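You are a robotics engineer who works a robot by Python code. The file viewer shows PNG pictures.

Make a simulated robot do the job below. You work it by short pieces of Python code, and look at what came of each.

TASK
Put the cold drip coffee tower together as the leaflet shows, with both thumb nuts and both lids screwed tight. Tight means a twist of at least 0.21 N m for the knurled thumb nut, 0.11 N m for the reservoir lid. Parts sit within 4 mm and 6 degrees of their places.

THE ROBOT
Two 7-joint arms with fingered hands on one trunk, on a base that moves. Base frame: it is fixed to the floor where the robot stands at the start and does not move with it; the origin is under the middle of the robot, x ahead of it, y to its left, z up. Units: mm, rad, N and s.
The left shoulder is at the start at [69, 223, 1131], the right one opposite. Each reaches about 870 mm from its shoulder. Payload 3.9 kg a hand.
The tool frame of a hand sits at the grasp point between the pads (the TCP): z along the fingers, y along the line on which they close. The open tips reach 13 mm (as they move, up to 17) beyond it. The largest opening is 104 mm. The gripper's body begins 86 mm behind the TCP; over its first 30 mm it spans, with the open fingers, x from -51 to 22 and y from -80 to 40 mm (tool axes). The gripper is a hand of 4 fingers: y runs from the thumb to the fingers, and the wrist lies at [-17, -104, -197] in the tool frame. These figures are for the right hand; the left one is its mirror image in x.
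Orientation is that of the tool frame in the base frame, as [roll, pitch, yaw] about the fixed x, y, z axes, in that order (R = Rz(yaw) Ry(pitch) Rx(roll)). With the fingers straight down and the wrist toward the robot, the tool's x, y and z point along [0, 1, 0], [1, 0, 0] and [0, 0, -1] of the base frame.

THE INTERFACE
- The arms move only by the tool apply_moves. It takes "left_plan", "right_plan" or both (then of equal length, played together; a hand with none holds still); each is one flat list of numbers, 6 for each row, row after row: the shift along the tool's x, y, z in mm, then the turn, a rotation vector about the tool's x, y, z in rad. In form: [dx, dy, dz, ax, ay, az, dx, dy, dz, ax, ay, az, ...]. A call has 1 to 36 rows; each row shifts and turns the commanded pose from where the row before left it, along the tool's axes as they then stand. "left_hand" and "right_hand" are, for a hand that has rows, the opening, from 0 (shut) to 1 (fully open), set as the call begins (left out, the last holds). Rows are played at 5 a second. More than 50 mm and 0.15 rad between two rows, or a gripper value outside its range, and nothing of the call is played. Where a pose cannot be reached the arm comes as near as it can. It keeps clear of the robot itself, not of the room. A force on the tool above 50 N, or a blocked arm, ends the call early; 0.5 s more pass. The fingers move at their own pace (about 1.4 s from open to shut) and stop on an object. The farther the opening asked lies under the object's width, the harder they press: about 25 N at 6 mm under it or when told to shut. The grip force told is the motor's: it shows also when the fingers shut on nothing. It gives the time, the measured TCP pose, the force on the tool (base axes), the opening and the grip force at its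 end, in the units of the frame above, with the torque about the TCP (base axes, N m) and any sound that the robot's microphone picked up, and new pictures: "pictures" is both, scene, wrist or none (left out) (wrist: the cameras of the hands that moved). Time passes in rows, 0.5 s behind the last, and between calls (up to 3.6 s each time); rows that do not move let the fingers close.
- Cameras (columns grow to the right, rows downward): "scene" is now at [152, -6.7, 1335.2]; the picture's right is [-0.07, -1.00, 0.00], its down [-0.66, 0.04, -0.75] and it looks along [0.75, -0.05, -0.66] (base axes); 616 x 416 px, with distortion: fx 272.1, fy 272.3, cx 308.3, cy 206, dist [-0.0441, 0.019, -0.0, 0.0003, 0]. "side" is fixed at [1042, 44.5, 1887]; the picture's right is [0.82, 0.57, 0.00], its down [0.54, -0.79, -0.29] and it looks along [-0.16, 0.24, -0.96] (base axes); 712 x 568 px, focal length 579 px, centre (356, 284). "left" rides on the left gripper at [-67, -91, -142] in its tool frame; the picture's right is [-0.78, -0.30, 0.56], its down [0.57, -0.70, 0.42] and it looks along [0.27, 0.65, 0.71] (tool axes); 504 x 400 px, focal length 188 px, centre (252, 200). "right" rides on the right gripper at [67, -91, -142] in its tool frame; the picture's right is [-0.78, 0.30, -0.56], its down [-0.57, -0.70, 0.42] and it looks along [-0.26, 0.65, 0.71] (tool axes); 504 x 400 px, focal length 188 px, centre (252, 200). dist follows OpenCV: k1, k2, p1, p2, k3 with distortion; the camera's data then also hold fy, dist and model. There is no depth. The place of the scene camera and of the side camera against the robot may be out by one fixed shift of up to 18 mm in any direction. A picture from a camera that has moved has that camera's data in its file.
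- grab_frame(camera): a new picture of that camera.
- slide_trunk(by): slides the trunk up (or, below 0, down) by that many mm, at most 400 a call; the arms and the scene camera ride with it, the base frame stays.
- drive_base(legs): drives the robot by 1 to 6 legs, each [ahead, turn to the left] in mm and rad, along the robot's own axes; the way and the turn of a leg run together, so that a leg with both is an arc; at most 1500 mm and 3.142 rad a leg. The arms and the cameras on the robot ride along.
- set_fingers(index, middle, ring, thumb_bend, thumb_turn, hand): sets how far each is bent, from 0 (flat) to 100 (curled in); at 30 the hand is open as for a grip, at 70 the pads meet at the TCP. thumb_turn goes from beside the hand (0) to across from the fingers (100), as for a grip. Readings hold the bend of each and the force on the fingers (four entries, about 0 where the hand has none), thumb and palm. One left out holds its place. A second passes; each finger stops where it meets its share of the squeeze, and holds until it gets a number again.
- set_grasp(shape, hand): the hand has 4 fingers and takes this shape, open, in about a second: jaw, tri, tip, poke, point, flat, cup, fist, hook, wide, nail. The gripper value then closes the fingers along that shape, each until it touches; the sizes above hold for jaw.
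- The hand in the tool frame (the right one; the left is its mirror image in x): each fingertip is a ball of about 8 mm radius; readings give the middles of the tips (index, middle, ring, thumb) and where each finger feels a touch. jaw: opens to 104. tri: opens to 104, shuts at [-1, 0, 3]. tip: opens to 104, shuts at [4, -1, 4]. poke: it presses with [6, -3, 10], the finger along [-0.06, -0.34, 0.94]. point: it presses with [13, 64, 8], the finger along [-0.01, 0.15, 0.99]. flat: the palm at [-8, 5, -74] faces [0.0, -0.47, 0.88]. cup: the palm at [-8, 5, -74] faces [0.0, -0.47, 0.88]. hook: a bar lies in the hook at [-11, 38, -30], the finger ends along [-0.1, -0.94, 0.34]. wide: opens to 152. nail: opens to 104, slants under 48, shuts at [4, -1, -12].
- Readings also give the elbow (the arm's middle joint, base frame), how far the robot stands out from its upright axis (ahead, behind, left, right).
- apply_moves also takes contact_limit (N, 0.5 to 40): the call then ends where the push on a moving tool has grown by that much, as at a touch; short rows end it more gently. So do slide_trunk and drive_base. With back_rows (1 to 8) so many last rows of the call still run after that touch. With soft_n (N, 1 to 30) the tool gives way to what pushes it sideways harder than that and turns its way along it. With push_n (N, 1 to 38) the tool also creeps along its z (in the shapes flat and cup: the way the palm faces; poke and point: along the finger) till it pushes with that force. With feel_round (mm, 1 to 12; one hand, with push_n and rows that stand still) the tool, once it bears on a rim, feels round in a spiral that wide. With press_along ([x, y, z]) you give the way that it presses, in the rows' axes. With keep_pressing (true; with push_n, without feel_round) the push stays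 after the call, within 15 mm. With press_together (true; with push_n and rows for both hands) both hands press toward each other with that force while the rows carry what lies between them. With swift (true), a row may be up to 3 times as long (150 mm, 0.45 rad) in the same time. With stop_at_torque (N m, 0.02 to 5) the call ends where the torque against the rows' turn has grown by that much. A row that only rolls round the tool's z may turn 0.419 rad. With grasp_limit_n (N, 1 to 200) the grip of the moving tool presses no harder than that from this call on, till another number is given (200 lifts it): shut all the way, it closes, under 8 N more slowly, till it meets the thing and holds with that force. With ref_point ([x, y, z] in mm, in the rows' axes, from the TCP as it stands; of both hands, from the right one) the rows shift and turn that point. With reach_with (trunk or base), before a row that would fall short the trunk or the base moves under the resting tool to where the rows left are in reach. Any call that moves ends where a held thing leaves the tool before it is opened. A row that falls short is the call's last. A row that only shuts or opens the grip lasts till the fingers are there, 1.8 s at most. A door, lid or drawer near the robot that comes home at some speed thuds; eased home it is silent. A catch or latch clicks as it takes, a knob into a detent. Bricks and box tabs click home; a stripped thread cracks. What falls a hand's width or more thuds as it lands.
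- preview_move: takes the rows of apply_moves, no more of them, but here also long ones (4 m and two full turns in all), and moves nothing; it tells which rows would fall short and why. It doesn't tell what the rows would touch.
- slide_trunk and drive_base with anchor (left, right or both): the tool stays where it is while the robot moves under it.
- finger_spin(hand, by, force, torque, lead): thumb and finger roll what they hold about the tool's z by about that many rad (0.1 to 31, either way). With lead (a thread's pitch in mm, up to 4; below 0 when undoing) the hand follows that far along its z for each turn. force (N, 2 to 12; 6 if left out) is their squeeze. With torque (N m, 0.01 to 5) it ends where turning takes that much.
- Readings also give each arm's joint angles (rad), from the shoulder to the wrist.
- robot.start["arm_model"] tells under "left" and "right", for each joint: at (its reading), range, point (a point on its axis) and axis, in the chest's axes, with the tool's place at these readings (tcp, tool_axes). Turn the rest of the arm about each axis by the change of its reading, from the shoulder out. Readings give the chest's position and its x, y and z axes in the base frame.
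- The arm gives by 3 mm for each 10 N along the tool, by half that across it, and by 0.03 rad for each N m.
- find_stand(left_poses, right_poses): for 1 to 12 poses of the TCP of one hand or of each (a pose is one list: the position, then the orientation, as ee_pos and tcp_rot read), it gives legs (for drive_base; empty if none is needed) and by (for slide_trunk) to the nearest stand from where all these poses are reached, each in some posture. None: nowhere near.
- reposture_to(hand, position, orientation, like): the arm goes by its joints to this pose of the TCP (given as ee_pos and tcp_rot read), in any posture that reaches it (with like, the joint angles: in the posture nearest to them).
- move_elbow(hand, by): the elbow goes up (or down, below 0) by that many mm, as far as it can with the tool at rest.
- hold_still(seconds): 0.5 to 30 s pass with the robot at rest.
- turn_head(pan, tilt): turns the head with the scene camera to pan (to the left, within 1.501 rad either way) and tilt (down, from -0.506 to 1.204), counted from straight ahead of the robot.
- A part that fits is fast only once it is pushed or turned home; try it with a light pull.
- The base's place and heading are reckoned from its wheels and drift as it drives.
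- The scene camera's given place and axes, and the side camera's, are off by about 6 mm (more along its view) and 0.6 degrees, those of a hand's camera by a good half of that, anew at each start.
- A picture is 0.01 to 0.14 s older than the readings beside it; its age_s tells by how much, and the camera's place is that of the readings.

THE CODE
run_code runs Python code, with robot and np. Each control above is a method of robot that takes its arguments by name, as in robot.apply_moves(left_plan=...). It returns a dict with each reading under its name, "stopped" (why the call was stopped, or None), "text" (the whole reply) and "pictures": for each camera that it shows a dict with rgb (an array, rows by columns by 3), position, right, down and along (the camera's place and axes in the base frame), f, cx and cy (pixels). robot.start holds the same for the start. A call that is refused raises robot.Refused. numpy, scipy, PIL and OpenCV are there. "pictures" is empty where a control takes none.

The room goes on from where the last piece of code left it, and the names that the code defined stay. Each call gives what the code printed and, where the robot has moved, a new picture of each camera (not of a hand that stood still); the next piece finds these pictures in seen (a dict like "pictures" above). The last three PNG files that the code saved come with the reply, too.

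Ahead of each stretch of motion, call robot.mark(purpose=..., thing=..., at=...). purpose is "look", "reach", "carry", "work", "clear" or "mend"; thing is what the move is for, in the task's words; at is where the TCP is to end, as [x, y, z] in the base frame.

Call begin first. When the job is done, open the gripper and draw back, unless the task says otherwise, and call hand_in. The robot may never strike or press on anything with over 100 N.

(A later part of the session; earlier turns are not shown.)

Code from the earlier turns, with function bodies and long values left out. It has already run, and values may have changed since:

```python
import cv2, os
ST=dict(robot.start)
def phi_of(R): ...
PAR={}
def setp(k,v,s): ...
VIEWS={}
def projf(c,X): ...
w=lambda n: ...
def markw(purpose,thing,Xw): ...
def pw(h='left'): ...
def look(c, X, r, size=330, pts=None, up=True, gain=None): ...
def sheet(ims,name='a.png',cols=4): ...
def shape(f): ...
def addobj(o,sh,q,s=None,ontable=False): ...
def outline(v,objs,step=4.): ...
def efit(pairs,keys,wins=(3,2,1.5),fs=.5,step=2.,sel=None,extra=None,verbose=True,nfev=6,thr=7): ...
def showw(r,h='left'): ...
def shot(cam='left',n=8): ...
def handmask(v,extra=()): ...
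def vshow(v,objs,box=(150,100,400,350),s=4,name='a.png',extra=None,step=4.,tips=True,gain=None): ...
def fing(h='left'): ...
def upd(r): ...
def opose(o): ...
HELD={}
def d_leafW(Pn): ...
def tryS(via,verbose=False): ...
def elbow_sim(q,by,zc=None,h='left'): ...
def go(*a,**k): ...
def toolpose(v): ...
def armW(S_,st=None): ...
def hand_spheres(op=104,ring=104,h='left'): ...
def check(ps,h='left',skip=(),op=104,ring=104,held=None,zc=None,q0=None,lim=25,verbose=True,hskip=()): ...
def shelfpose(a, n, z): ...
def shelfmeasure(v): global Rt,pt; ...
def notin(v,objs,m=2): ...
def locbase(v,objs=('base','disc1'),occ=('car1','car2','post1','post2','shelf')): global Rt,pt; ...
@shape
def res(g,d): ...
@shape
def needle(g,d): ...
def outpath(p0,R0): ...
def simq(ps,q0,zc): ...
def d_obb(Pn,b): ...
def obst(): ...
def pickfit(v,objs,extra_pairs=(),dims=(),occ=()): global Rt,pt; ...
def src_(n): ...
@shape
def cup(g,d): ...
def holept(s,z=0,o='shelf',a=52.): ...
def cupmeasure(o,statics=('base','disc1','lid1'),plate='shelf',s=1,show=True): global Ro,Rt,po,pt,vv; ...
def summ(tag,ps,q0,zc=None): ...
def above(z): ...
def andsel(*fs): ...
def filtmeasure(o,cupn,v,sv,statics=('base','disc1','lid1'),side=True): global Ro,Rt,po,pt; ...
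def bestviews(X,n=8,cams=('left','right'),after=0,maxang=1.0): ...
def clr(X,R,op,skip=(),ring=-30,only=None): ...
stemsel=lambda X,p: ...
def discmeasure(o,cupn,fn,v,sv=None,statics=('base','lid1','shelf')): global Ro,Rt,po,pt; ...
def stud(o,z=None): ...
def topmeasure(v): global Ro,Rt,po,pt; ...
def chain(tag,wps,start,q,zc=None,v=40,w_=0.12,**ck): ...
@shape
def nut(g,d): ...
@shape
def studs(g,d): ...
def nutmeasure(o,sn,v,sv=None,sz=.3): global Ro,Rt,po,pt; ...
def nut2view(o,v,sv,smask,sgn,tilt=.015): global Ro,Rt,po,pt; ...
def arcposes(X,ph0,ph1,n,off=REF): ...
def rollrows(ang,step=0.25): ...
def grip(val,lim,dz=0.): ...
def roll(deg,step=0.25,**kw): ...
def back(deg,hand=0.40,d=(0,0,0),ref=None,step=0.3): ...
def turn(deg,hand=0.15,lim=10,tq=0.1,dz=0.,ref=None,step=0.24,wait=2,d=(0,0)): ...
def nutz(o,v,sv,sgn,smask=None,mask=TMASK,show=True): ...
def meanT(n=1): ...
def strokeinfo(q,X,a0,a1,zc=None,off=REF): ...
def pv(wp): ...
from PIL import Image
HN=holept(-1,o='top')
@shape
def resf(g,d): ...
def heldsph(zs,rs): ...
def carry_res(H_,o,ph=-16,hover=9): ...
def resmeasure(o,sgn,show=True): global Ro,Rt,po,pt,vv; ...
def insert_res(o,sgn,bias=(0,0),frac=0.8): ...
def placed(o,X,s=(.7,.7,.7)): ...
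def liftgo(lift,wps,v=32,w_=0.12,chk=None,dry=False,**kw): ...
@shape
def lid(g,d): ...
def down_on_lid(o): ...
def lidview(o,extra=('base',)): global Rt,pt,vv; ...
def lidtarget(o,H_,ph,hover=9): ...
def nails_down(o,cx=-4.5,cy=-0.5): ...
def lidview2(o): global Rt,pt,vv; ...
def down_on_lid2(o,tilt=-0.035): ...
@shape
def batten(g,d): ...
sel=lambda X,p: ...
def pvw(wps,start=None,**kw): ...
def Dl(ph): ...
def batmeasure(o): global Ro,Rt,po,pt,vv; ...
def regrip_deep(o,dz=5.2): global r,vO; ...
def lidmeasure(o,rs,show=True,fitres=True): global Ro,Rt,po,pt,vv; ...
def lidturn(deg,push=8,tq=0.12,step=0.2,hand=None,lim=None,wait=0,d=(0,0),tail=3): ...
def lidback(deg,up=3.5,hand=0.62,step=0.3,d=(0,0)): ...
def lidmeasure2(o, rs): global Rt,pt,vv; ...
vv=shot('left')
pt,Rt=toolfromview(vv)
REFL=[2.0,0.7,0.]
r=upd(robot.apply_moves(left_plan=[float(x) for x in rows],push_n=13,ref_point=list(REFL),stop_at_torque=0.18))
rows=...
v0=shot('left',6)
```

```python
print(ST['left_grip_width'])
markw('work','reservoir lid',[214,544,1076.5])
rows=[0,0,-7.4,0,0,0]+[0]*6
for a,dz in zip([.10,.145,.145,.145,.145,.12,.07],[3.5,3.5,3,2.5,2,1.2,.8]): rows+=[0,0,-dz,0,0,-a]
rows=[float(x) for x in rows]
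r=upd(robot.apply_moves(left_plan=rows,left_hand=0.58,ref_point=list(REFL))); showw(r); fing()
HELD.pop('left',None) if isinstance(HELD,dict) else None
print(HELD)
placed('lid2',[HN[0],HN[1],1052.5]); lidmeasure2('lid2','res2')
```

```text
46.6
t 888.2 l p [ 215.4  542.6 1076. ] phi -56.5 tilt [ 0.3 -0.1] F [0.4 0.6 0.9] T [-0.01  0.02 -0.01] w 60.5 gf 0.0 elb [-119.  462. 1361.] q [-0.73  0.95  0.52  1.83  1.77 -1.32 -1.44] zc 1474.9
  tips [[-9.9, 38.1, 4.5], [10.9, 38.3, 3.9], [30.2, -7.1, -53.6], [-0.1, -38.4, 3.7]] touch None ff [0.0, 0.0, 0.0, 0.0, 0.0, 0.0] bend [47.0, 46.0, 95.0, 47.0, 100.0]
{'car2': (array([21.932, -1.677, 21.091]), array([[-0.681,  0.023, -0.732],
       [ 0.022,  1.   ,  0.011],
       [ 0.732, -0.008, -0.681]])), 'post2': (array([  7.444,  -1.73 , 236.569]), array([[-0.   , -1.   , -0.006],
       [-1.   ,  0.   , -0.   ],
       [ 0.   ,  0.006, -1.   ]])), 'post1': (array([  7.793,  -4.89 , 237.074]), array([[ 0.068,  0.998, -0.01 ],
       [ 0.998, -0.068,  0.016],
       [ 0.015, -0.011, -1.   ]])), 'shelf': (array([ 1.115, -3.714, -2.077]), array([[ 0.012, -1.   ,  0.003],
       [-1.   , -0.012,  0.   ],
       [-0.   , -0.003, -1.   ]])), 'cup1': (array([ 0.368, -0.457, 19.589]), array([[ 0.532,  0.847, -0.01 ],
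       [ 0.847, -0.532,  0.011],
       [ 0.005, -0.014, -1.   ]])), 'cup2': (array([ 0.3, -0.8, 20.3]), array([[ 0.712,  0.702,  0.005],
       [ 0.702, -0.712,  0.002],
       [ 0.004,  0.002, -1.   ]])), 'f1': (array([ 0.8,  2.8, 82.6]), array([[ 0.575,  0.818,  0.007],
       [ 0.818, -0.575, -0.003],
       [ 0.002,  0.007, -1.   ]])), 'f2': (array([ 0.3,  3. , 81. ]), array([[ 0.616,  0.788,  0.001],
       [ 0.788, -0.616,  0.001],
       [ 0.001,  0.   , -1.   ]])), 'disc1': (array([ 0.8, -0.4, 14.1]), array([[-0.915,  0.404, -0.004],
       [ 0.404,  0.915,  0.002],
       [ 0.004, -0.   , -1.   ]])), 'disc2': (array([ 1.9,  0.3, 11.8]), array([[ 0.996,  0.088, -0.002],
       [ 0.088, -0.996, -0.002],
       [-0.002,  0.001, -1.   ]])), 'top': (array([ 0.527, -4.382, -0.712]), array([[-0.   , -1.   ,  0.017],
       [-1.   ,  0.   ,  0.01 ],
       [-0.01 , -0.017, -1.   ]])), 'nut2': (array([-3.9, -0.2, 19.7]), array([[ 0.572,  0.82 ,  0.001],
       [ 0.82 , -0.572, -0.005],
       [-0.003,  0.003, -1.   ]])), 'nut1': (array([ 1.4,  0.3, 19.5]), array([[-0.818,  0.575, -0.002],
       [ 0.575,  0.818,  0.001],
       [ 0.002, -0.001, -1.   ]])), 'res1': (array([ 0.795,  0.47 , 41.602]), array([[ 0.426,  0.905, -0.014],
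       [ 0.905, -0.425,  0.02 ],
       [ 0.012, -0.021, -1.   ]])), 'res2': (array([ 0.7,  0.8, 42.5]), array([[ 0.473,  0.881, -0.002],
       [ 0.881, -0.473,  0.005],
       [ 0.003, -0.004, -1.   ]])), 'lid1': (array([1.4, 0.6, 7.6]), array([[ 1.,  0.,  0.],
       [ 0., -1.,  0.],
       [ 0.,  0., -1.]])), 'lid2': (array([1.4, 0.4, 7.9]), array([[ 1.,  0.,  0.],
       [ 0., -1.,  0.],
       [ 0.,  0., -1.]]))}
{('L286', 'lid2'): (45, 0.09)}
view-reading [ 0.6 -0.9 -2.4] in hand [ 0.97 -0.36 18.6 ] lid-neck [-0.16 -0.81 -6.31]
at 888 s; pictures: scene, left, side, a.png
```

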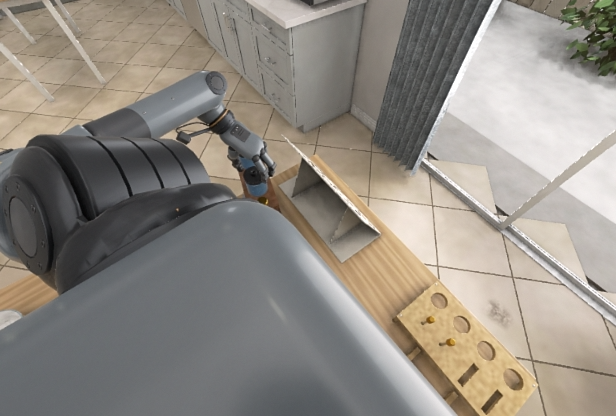

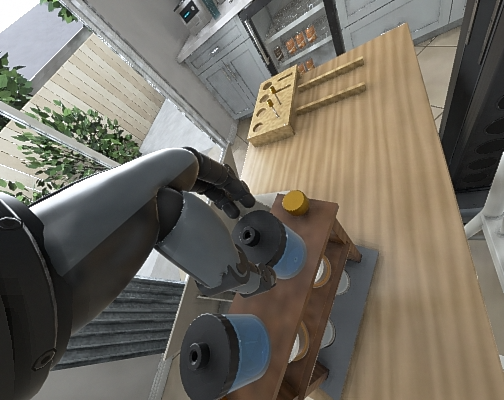

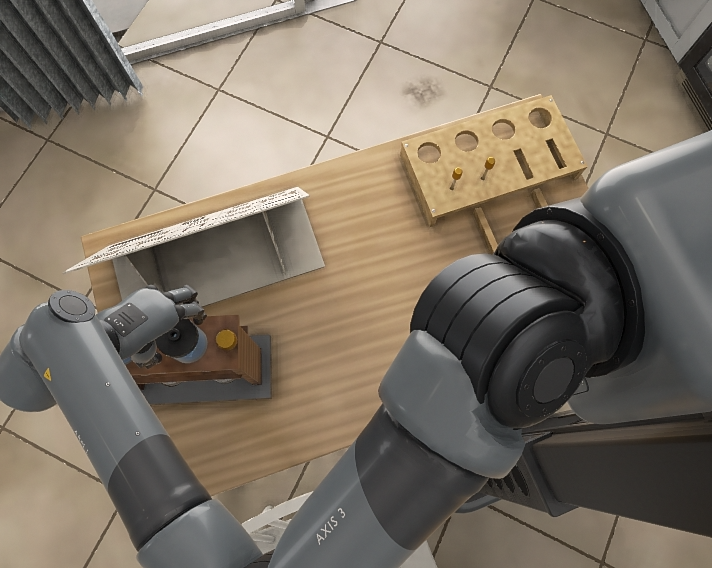

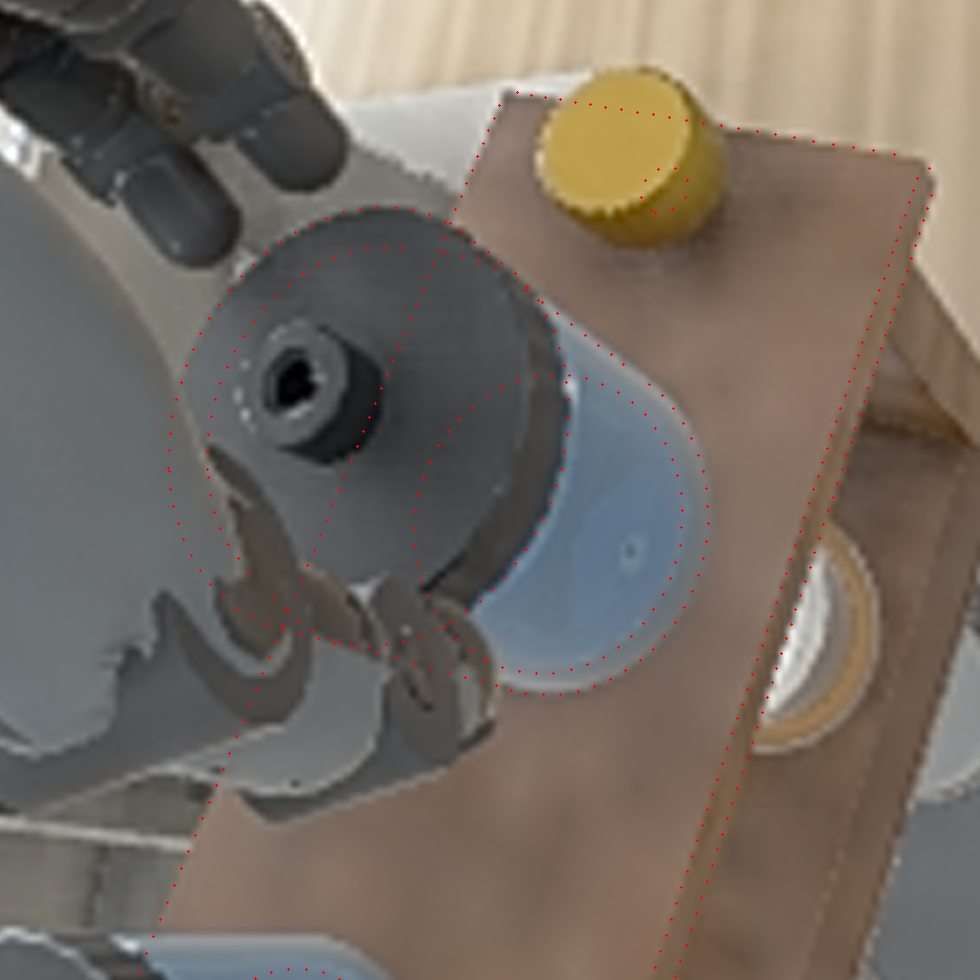

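```python
print([k for k in PAR if 'lid' in k]); 
for k in PAR:
    if 'lid' in k and not k.startswith('v_'): print(k,np.round(PAR[k][0] if isinstance(PAR[k],(tuple,list)) else PAR[k],2))
print(opose('lid2')[0],opose('lid1')[0],pt,pw()[0])
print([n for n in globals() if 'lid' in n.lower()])
```

```text
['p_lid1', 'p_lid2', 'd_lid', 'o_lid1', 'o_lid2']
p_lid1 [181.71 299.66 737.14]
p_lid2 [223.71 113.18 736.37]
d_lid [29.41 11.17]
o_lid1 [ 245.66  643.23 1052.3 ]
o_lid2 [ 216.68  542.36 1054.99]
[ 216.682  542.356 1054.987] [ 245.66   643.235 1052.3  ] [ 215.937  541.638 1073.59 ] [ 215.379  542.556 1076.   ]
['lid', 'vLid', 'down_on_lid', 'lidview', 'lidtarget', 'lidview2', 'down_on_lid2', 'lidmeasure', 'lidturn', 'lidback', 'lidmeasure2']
at 888 s; pictures: none, as the robot has not moved
```

```python
markw('work','reservoir lid',[215.4,542.6,1074])
REFL=[1.0,0.0,0]
r=upd(robot.apply_moves(left_plan=[0.,-0.3,-1.5,0,0,0]+[0.]*6*7,left_hand=0.44,push_n=22,grasp_limit_n=200)); showw(r); fing()
```

```text
t 890.3 l p [ 214.7  541.5 1075.8] phi -56.6 tilt [0.5 0.5] F [-0.1 -1.2 21.8] T [0.25 0.15 0.02] w 44.0 gf 0.1 elb [-117.  460. 1362.] q [-0.73  0.95  0.52  1.83  1.76 -1.32 -1.44] zc 1474.6
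  tips [[-8.6, 29.8, 3.9], [10.8, 28.5, 3.2], [30.1, -5.1, -57.1], [-0.2, -30.3, 2.7]] touch [[-8.6, 24.5, 9.7], [10.3, 26.1, 9.5], None, [-0.7, -30.1, 8.7]] ff [2.1, 4.6, 0.0, 0.0, 15.2, 0.1] bend [54.0, 54.0, 97.0, 52.0, 100.0]
at 890 s; pictures: scene, right, left, side
```

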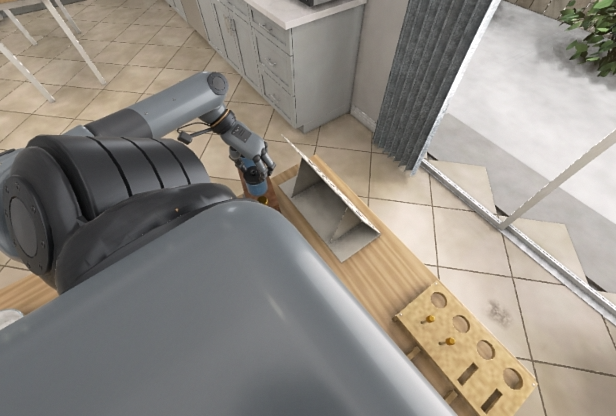

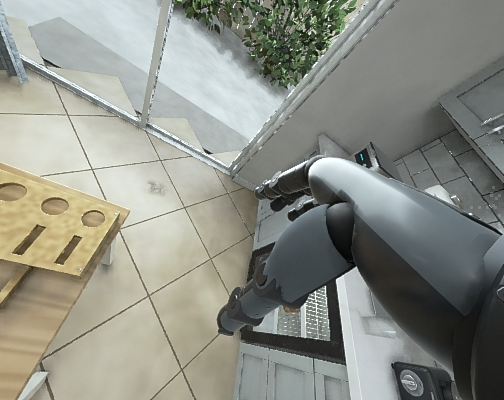

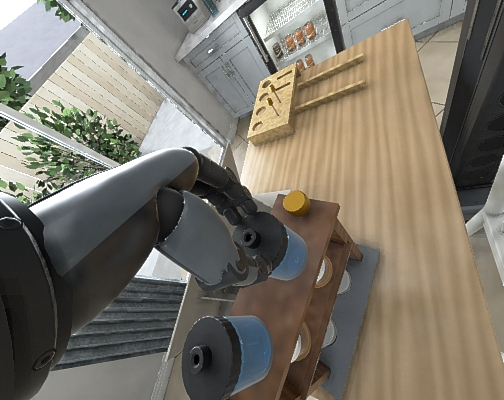

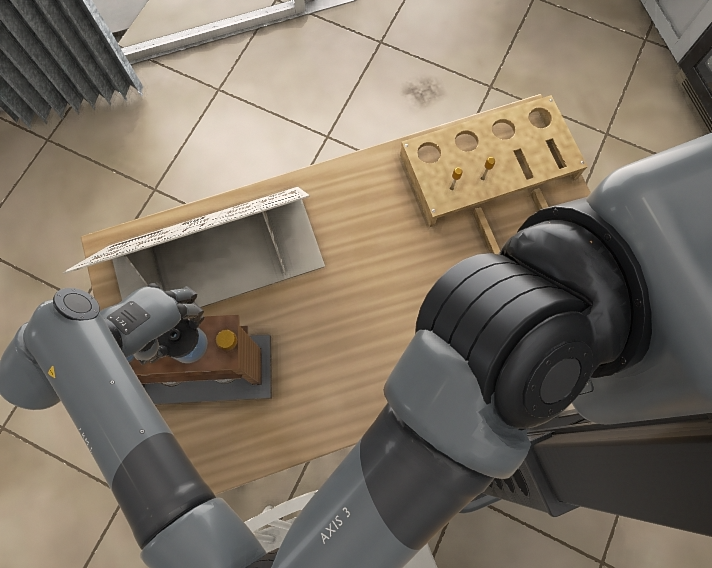

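```python
REFL=[1.0,-2.0,0]
markw('work','reservoir lid',[215.4,542.6,1075])
rows=[0.,-0.5,0.,0.02,0.,0.]+rollrows(np.radians(42),0.11)+[0.]*6*4
r=upd(robot.apply_moves(left_plan=rows,push_n=25,ref_point=list(REFL),stop_at_torque=0.26)); showw(r); fing(); print(r['stopped'])
```

```text
t 893.4 l p [ 209.6  543.8 1076.3] phi -97.8 tilt [-0.   2.7] F [-5.  -0.2 25.7] T [0.74 0.05 0.21] w 45.1 gf 0.3 elb [ -61.  489. 1375.] q [-0.53  1.12  0.31  1.71  1.75 -1.64 -1.94] zc 1473.5
  tips [[-8.6, 29.8, 3.9], [10.6, 31.1, 4.2], [30.4, -6.8, -55.0], [-5.5, -30.4, 3.9]] touch [None, [10.3, 25.4, 5.6], None, [-3.8, -29.9, 9.5]] ff [0.2, 1.5, 0.0, 0.0, 28.2, 0.0] bend [54.0, 52.0, 96.0, 53.0, 97.0]
None
at 893 s; pictures: scene, left, side
```

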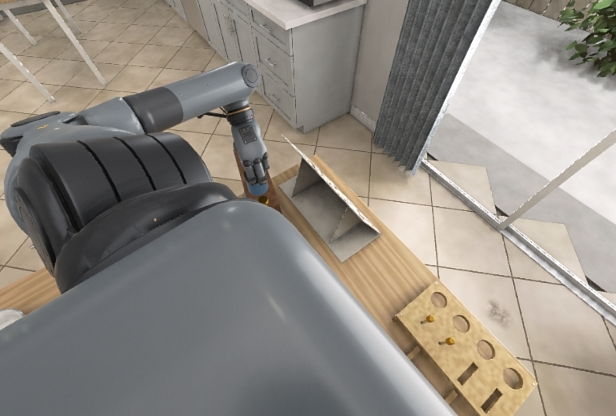

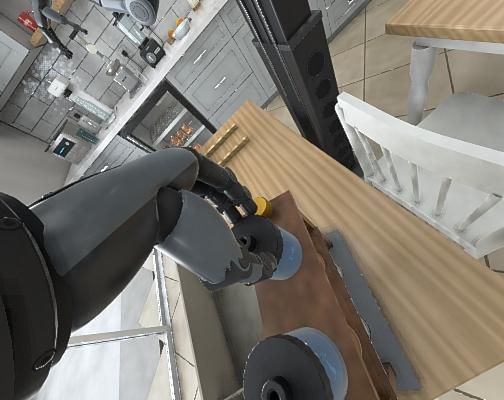

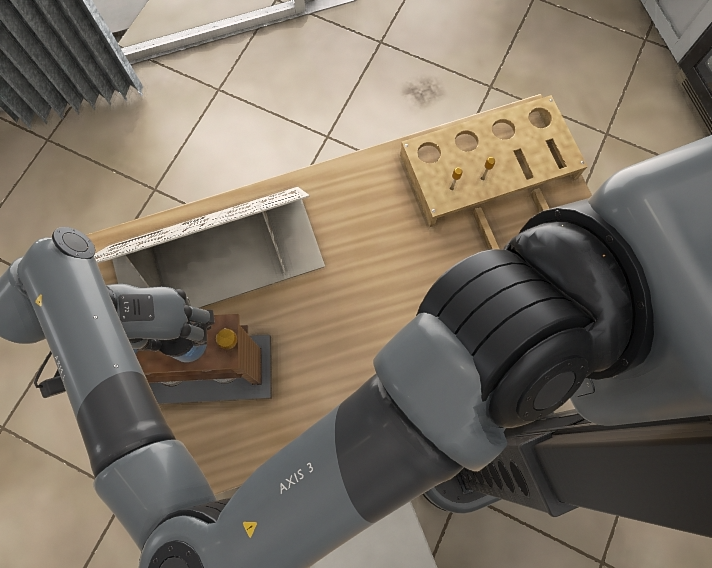

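```python
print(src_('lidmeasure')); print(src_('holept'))
vA=shot('left',12); handmask(vA)
vshow(vA,['lid2','lid1','res1','res2','top','nut1','nut2','base','shelf'],box=(180,150,440,400),s=4,name='a.png',gain=.7,step=2.5,tips=True)
vS=shot('side'); vshow(vS,['lid2','lid1','res1','res2','top','nut1','nut2','base','shelf'],box=(110,280,300,420),s=6,name='b.png',gain=.8,step=3,tips=False)
print(ST['left_contact_force'],ST['left_ft_torque'])
```

```text
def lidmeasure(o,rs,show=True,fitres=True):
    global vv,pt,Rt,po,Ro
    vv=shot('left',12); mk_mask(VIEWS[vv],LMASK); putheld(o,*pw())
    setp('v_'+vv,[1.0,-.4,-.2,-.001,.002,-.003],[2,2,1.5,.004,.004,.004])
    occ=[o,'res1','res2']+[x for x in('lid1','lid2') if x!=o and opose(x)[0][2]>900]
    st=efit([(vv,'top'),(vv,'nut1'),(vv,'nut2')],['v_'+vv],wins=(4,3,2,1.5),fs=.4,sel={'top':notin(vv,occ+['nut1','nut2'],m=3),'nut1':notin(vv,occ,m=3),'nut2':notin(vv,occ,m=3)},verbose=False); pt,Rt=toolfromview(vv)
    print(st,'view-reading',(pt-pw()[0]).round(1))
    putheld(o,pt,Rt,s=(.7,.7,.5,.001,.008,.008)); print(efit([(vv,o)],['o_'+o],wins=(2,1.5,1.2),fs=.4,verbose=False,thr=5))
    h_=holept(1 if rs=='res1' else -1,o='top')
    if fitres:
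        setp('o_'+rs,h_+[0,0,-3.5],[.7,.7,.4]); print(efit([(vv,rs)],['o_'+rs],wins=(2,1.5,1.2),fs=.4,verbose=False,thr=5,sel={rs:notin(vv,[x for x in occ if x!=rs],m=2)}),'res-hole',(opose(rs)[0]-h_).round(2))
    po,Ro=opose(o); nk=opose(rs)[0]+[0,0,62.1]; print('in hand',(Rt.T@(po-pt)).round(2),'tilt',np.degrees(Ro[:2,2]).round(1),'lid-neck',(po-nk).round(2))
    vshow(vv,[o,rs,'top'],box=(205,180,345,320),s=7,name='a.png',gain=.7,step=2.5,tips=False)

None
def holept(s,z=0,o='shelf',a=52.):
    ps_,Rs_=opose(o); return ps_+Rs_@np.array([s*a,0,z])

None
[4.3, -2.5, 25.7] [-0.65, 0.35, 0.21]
at 893 s; pictures: a.png, b.png
```

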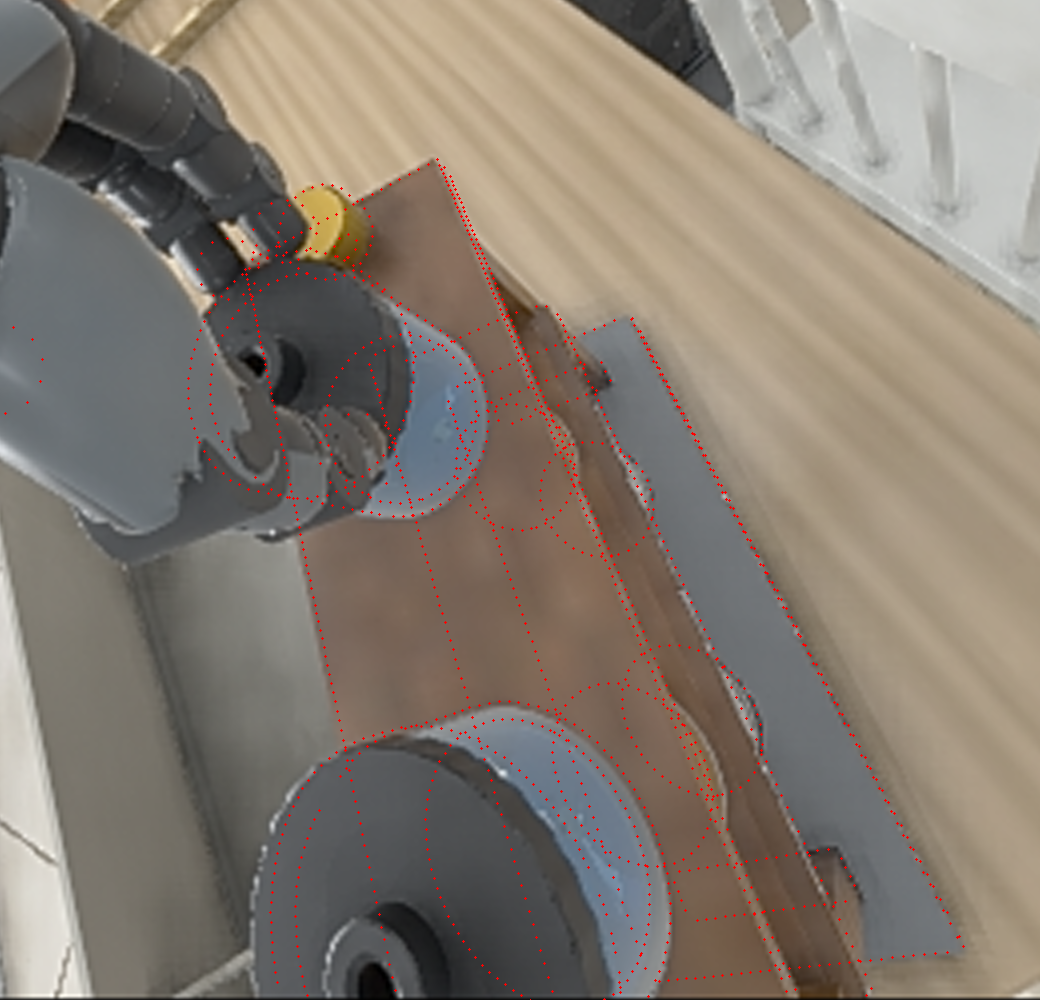

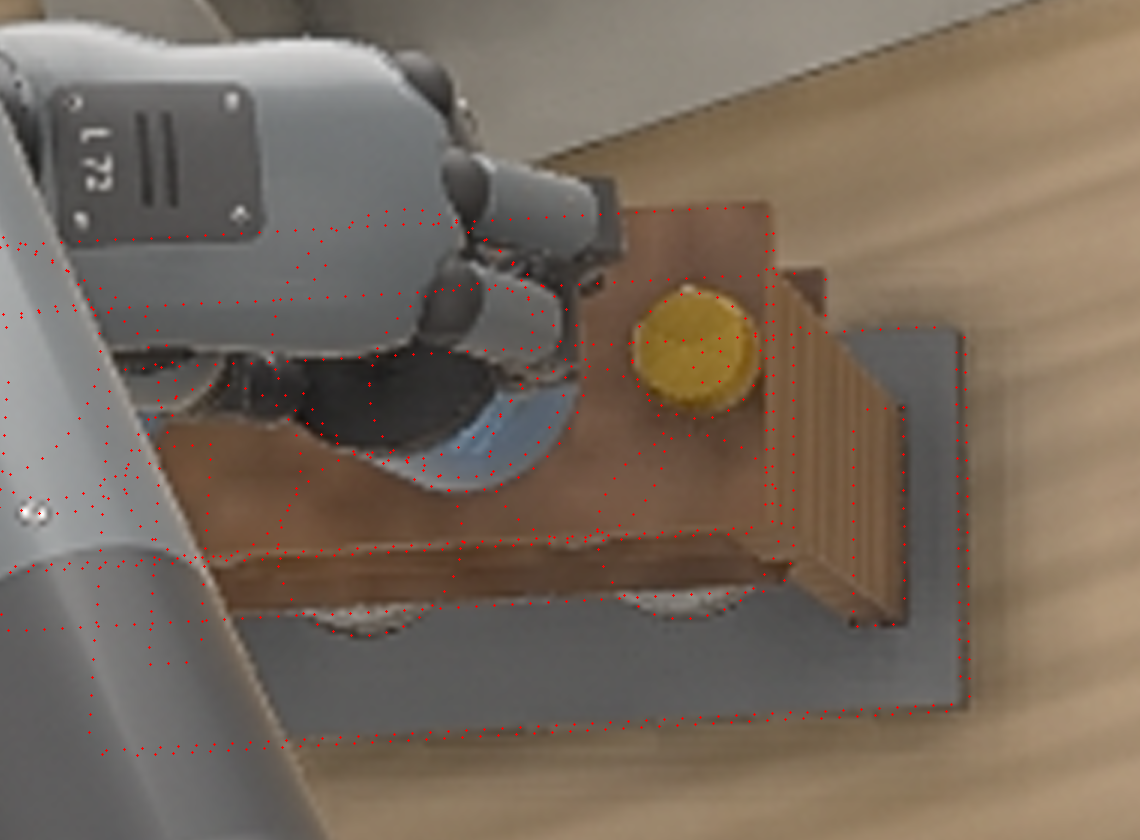

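```python
bv=bestviews([416,-40,830],n=40,maxang=0.95); print(bv)
names=['L212','L214','L217','L224','L226','L139','L141','L167','L169','L249',vS,vv]
ims=[look(n,[416,-42,815],75,size=400,pts=outline(n,['nd1','nd2'],5)) for n in names]
sheet(ims,'a.png',4)
```

```text
[(130, 'L215', 77), (131, 'L216', 77), (140, 'L226', 66), (141, 'L225', 66), (188, 'L214', 81), (190, 'L224', 71), (192, 'L141', 36), (202, 'L217', 82), (212, 'L139', 43), (257, 'L248', 10), (257, 'L249', 10), (266, 'L212', 83), (290, 'L169', 10), (298, 'L167', 17), (355, 'L272', 6), (357, 'L271', 6), (359, 'L270', 13), (593, 'L134', 13), (599, 'R58', 63), (603, 'R5', 63), (711, 'L201', 28), (715, 'L228', 29), (732, 'L227', 32), (768, 'L230', 35), (790, 'L286', 29), (830, 'R51', 40), (862, 'L183', 22), (863, 'L179', 22), (863, 'L188', 22), (864, 'L187', 22), (864, 'L189', 22), (864, 'L190', 22), (865, 'L185', 22), (865, 'L186', 22)]
at 893 s; pictures: a.png
```

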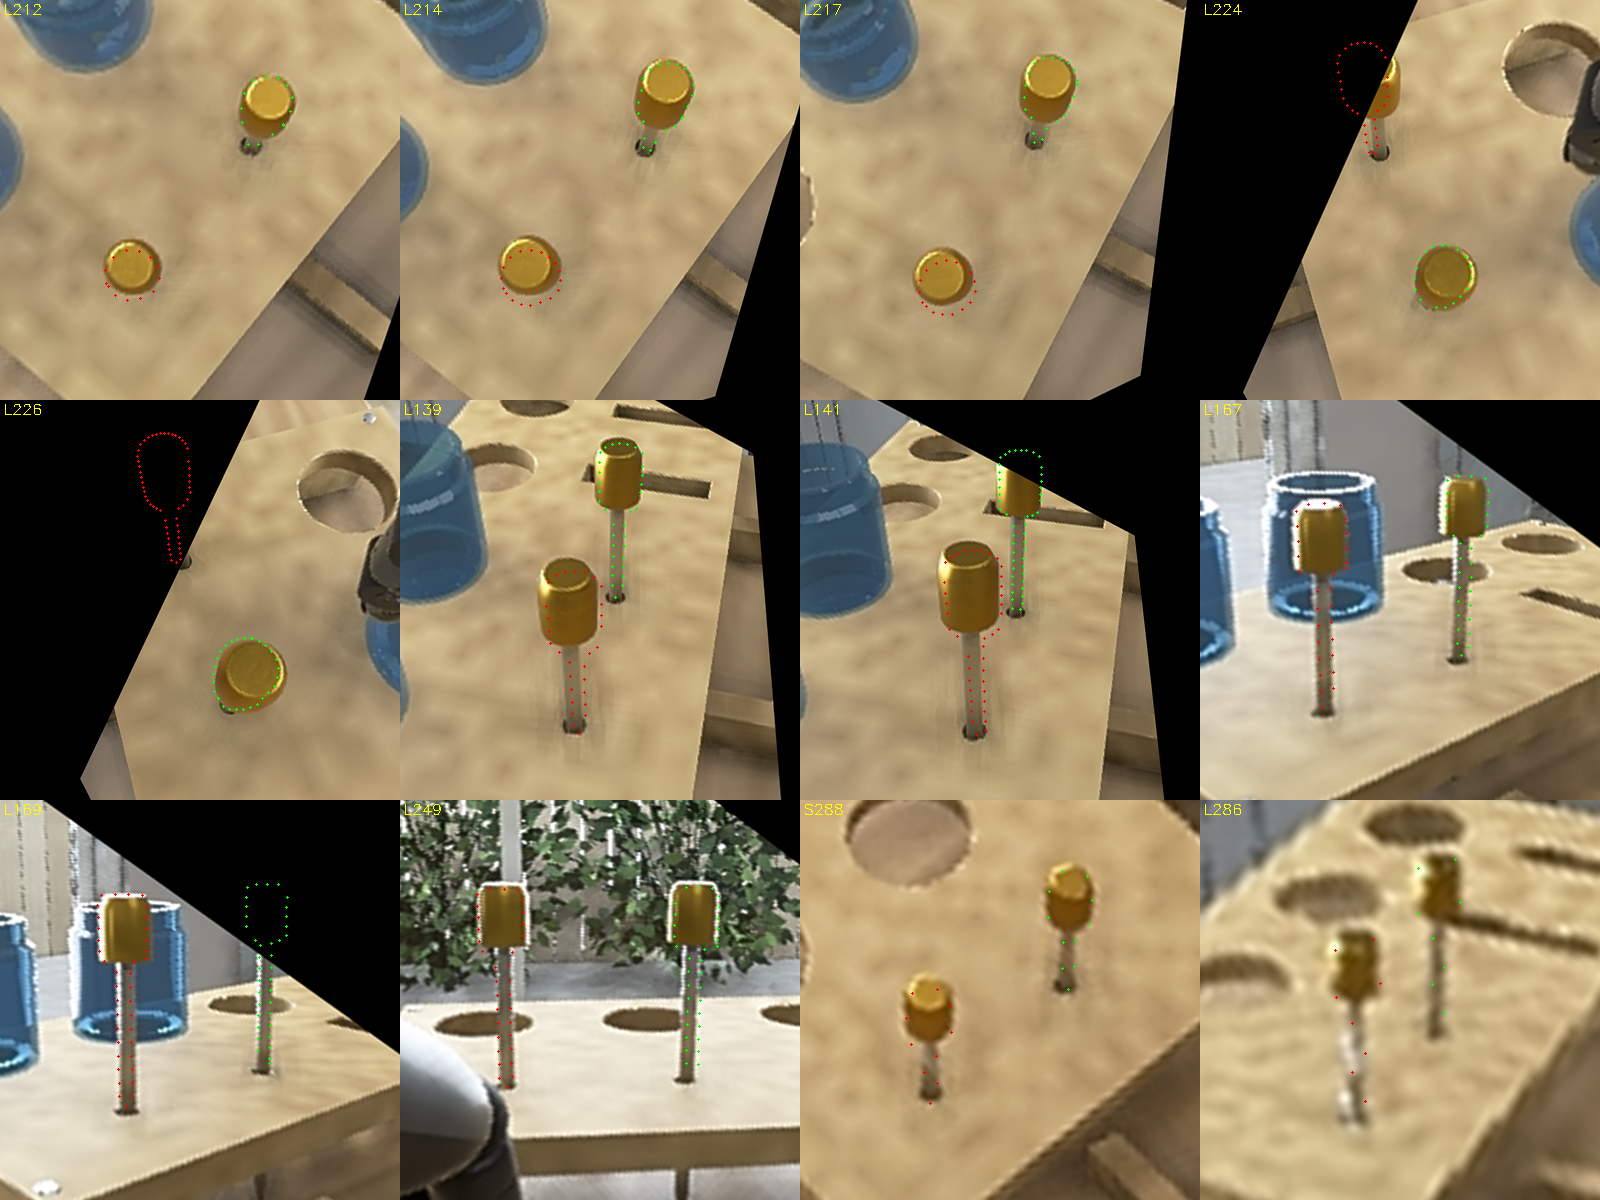

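```python
@shape
def needle2(g,d):
    r,H,rs,L,rt,ct=d
    g.part(g.circ(rt,0),g.circ(r,-ct),g.circ(r,-H+1.5),g.circ(r-.8,-H)); g.part(g.circ(rs,-H),g.circ(rs,-H-L))
setp('d_needle2',[8,21,2.4,50,6.3,4],[1,2,.4,.001,1,2])
addobj('nd1','needle2',[417.5,-8.5,856,0,0,0],[4,4,2,.001,.05,.05]); addobj('nd2','needle2',[417,-78,856,0,0,0],[4,4,2,.001,.05,.05])
pairs=[(v,'nd1') for v in ['L212','L214','L217','L139','L141','L167','L169','L249',vS]]+[(v,'nd2') for v in ['L212','L214','L217','L224','L226','L139','L167','L249',vS]]
for v in {p[0] for p in pairs}:
    print(v,np.round(PAR.get('v_'+v,[0]),3),end='; ')
st=efit(pairs,['o_nd1','o_nd2','d_needle2'],wins=(4,3,2,1.5),fs=.5,step=1.5,verbose=2,thr=5); print(st)
ims=[look(n,[416,-42,815],75,size=400,pts=outline(n,['nd1','nd2'],4)) for n in names]
sheet(ims,'a.png',4)
```

```text
L217 [ 1.39   2.095  0.117 -0.008  0.005 -0.002]; L214 [ 0.888  0.991  0.647 -0.004 -0.    -0.004]; L141 [0. 0. 0. 0. 0. 0.]; L167 [0. 0. 0. 0. 0. 0.]; L212 [0. 0. 0. 0. 0. 0.]; L139 [ 0.936 -0.567  0.048  0.     0.002 -0.003]; L224 [ 0.611 -0.014  1.448 -0.001 -0.001 -0.003]; L169 [0. 0. 0. 0. 0. 0.]; L226 [ 1.449  0.217  2.299  0.     0.001 -0.004]; L249 [ 0.341  1.571  1.973 -0.001 -0.002  0.001]; S288 [0];   o_nd1 [417.252  -8.636 857.277   0.      0.037   0.009] +- [0.047 0.056 0.077 0.001 0.002 0.001]
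  o_nd2 [418.179 -78.953 857.352   0.      0.048   0.013] +- [0.04  0.047 0.104 0.001 0.002 0.001]
  d_needle2 [ 8.71 22.53  2.79 50.    7.06  5.64] +- [0.025 0.121 0.026 0.001 0.066 0.228]
{('L212', 'nd1'): (43, 0.33), ('L214', 'nd1'): (61, 0.41), ('L217', 'nd1'): (58, 0.4), ('L139', 'nd1'): (107, 0.69), ('L141', 'nd1'): (144, 0.21), ('L167', 'nd1'): (93, 0.24), ('L169', 'nd1'): (121, 0.49), ('L249', 'nd1'): (107, 0.34), ('S288', 'nd1'): (34, 0.19), ('L212', 'nd2'): (49, 0.78), ('L214', 'nd2'): (79, 0.22), ('L217', 'nd2'): (74, 0.33), ('L224', 'nd2'): (65, 0.44), ('L226', 'nd2'): (86, 0.43), ('L139', 'nd2'): (123, 0.24), ('L167', 'nd2'): (96, 0.43), ('L249', 'nd2'): (115, 0.32), ('S288', 'nd2'): (36, 0.24)}
at 893 s; pictures: a.png
```

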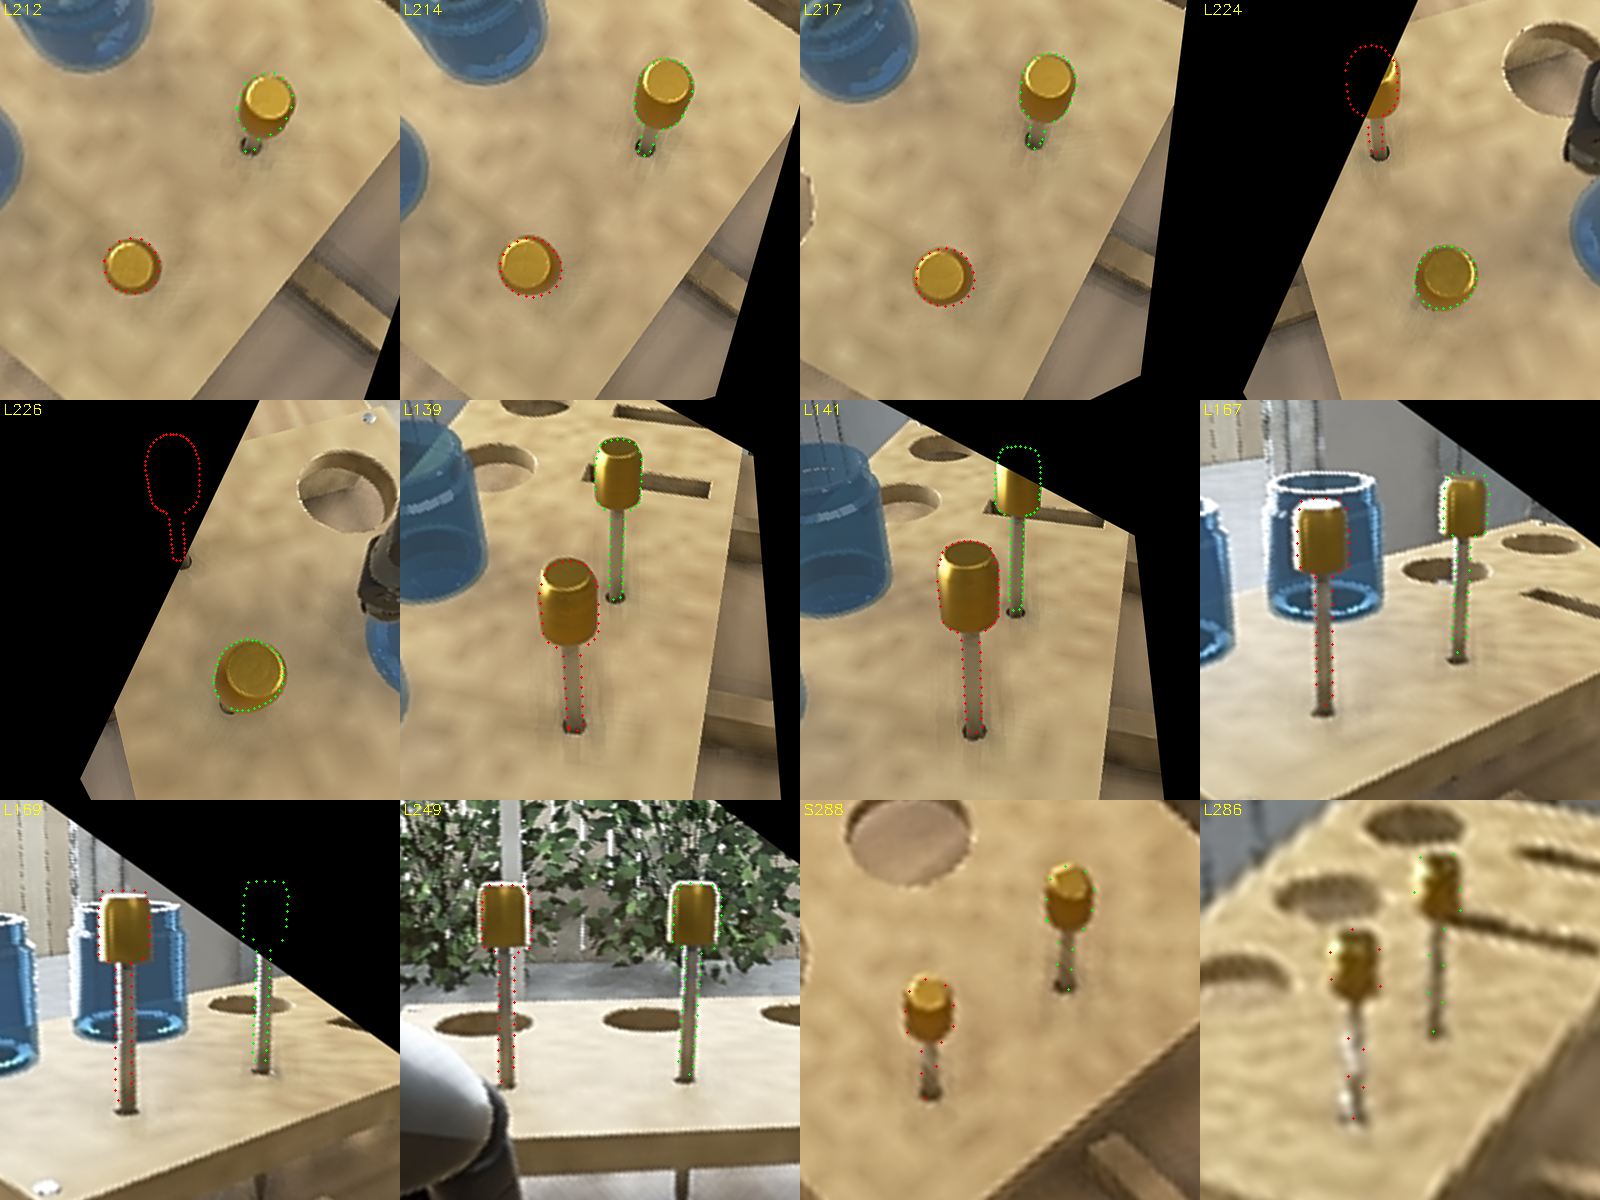

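```python
Lc=np.array([470,503,856.]); ln=np.array([260,0,141.]); ln/=np.linalg.norm(ln)
cand=[]
for nm,c in VIEWS.items():
    try: cc=w(nm)
    except Exception as e: continue
    d=cc['position']-Lc; D_=np.linalg.norm(d); cs=d@ln/D_
    if cs>0.3 and (-d@cc['along']/D_)>0.6: cand.append((round(cc['f']/D_*np.sqrt(cs),3),nm,round(D_),round(cs,2)))
print(sorted(cand,reverse=True)[:12])
def leafim(nm,y0=293,y1=713,t0=0,t1=1,s=3):
    a=np.array([399,986.]); b=np.array([540,726.]); L=np.linalg.norm(b-a)
    Y,T=np.meshgrid(np.arange(y0,y1,1/s),np.arange(t0*L,t1*L,1/s)/L)
    Pn=np.stack([a[0]+T*(b-a)[0],Y,a[1]+T*(b-a)[1]],-1).reshape(-1,3); c=w(nm); p=projf(c,Pn).astype(np.float32)
    return np.clip(cv2.remap(c['rgb'].astype(np.float32),p[:,0].reshape(Y.shape),p[:,1].reshape(Y.shape),cv2.INTER_CUBIC),0,255).astype(np.uint8)
best=sorted(cand,reverse=True)
Image.fromarray(leafim(best[0][1])).save('a.png'); Image.fromarray(leafim(best[1][1])).save('b.png')
```

```text
[(np.float64(0.602), 'L1', 288, np.float64(0.85)), (np.float64(0.32), 'C0', 660, np.float64(0.6))]
at 893 s; pictures: a.png, b.png
```

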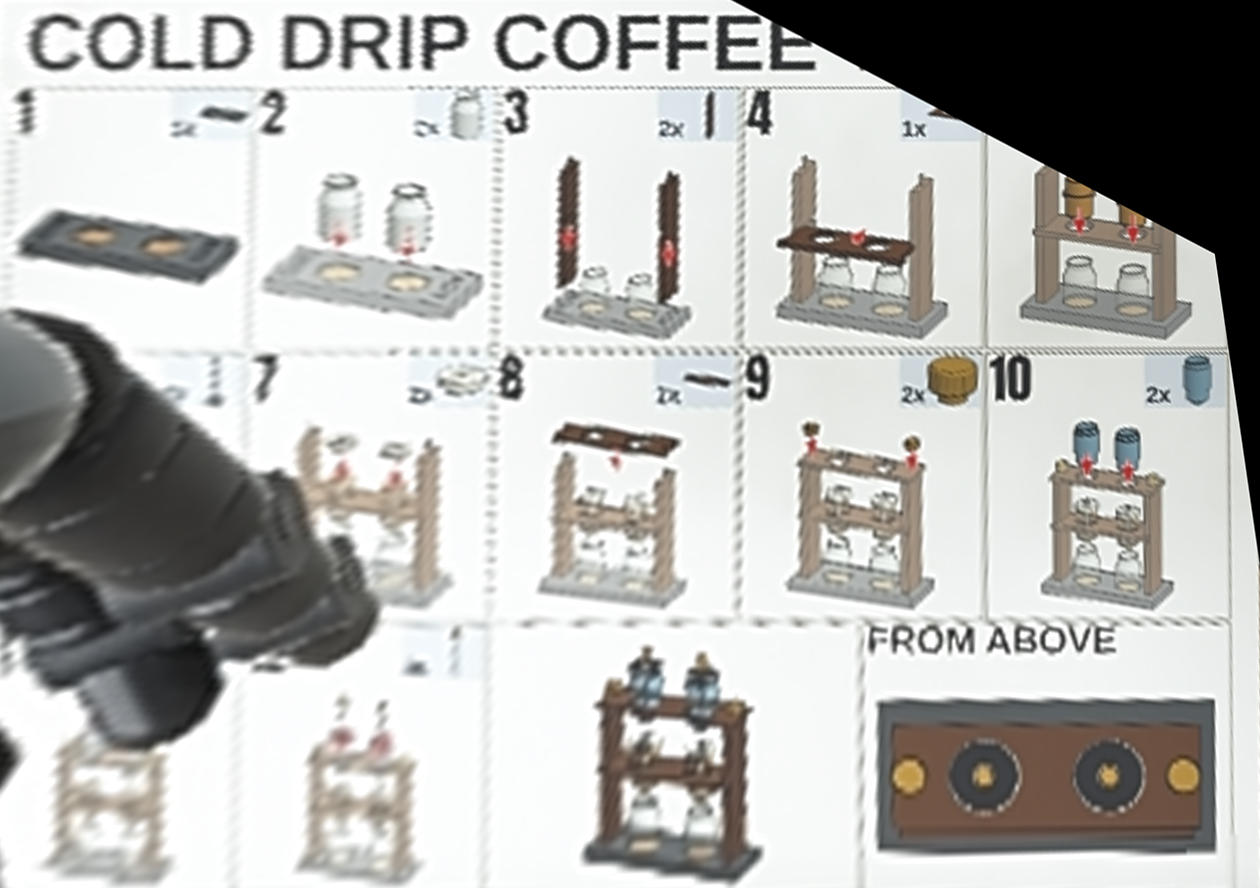

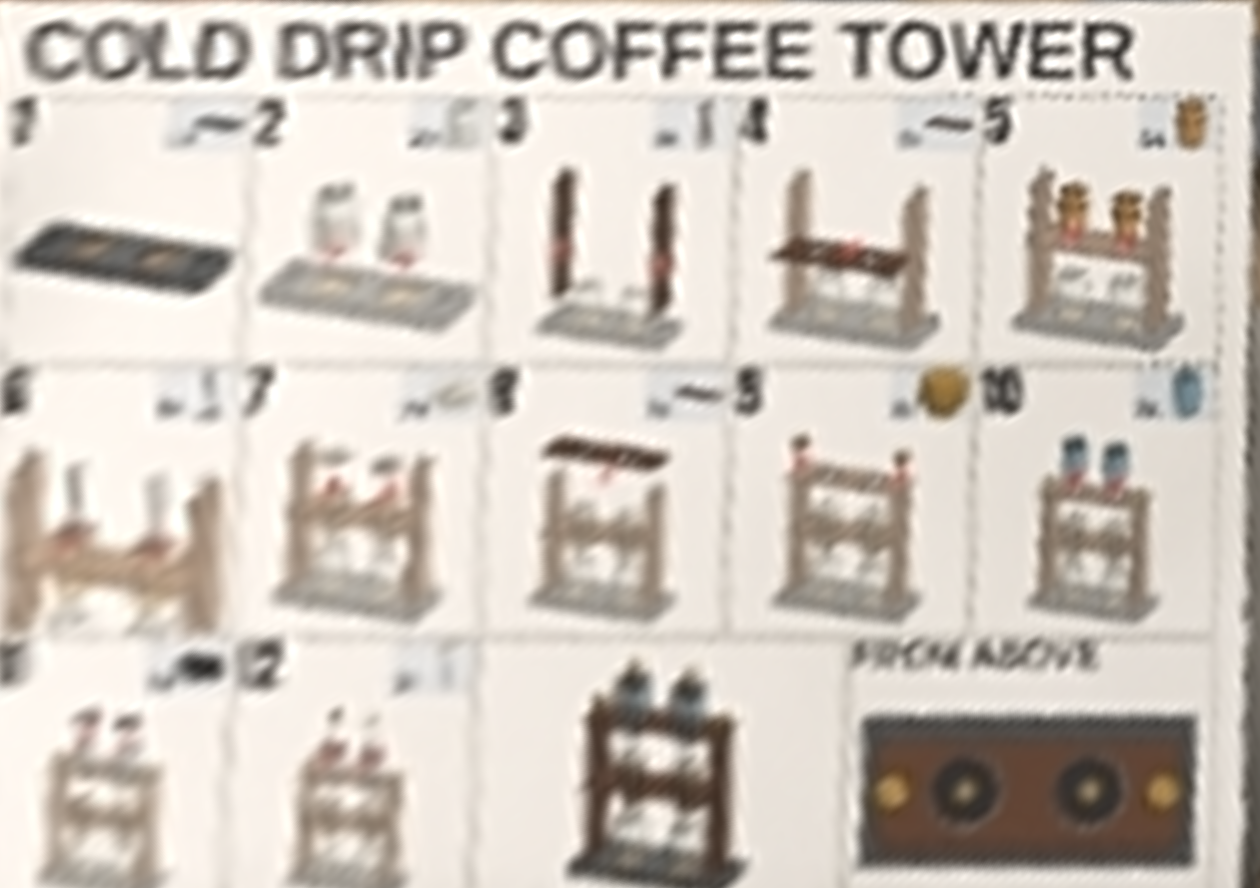

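```python
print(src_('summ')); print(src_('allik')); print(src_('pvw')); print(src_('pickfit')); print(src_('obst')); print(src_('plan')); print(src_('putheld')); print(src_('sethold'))
print(list(obst().keys()))
```

```text
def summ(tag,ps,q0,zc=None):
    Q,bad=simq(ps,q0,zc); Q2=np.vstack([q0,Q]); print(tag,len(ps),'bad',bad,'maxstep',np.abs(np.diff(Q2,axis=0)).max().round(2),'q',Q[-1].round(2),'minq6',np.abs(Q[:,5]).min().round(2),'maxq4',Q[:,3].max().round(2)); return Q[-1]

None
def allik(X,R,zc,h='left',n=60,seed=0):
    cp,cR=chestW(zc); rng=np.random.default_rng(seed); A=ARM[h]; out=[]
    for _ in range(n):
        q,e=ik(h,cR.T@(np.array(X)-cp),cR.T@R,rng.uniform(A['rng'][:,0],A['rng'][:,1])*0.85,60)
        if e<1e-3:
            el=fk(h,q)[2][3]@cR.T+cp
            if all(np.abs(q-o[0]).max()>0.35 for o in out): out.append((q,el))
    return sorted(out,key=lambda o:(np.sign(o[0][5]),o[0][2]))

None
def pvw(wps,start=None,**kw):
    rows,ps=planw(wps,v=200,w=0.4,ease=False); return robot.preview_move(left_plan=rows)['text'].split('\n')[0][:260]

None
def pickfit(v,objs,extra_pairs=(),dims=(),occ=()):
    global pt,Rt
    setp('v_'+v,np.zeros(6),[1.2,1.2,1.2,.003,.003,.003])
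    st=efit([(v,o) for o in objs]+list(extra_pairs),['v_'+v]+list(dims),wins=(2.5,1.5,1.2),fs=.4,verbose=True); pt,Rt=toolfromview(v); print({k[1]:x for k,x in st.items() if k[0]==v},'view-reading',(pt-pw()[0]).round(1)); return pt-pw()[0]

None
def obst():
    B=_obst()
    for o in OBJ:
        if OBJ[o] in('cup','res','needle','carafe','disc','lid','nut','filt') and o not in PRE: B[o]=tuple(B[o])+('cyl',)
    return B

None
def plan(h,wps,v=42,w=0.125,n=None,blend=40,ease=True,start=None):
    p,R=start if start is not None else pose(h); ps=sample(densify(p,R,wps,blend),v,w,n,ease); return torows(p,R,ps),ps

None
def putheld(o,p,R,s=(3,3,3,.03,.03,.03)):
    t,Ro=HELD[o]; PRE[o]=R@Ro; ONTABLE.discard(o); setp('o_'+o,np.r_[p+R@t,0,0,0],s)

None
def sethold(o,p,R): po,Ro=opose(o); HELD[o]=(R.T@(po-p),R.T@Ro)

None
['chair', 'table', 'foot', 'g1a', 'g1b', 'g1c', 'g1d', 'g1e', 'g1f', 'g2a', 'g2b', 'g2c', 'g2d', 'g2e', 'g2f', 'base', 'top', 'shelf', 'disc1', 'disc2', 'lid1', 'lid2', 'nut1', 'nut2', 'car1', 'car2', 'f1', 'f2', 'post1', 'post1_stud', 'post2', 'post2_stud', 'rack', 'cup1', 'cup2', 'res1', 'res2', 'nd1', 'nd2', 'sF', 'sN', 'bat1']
at 893 s; pictures: none, as the robot has not moved
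```

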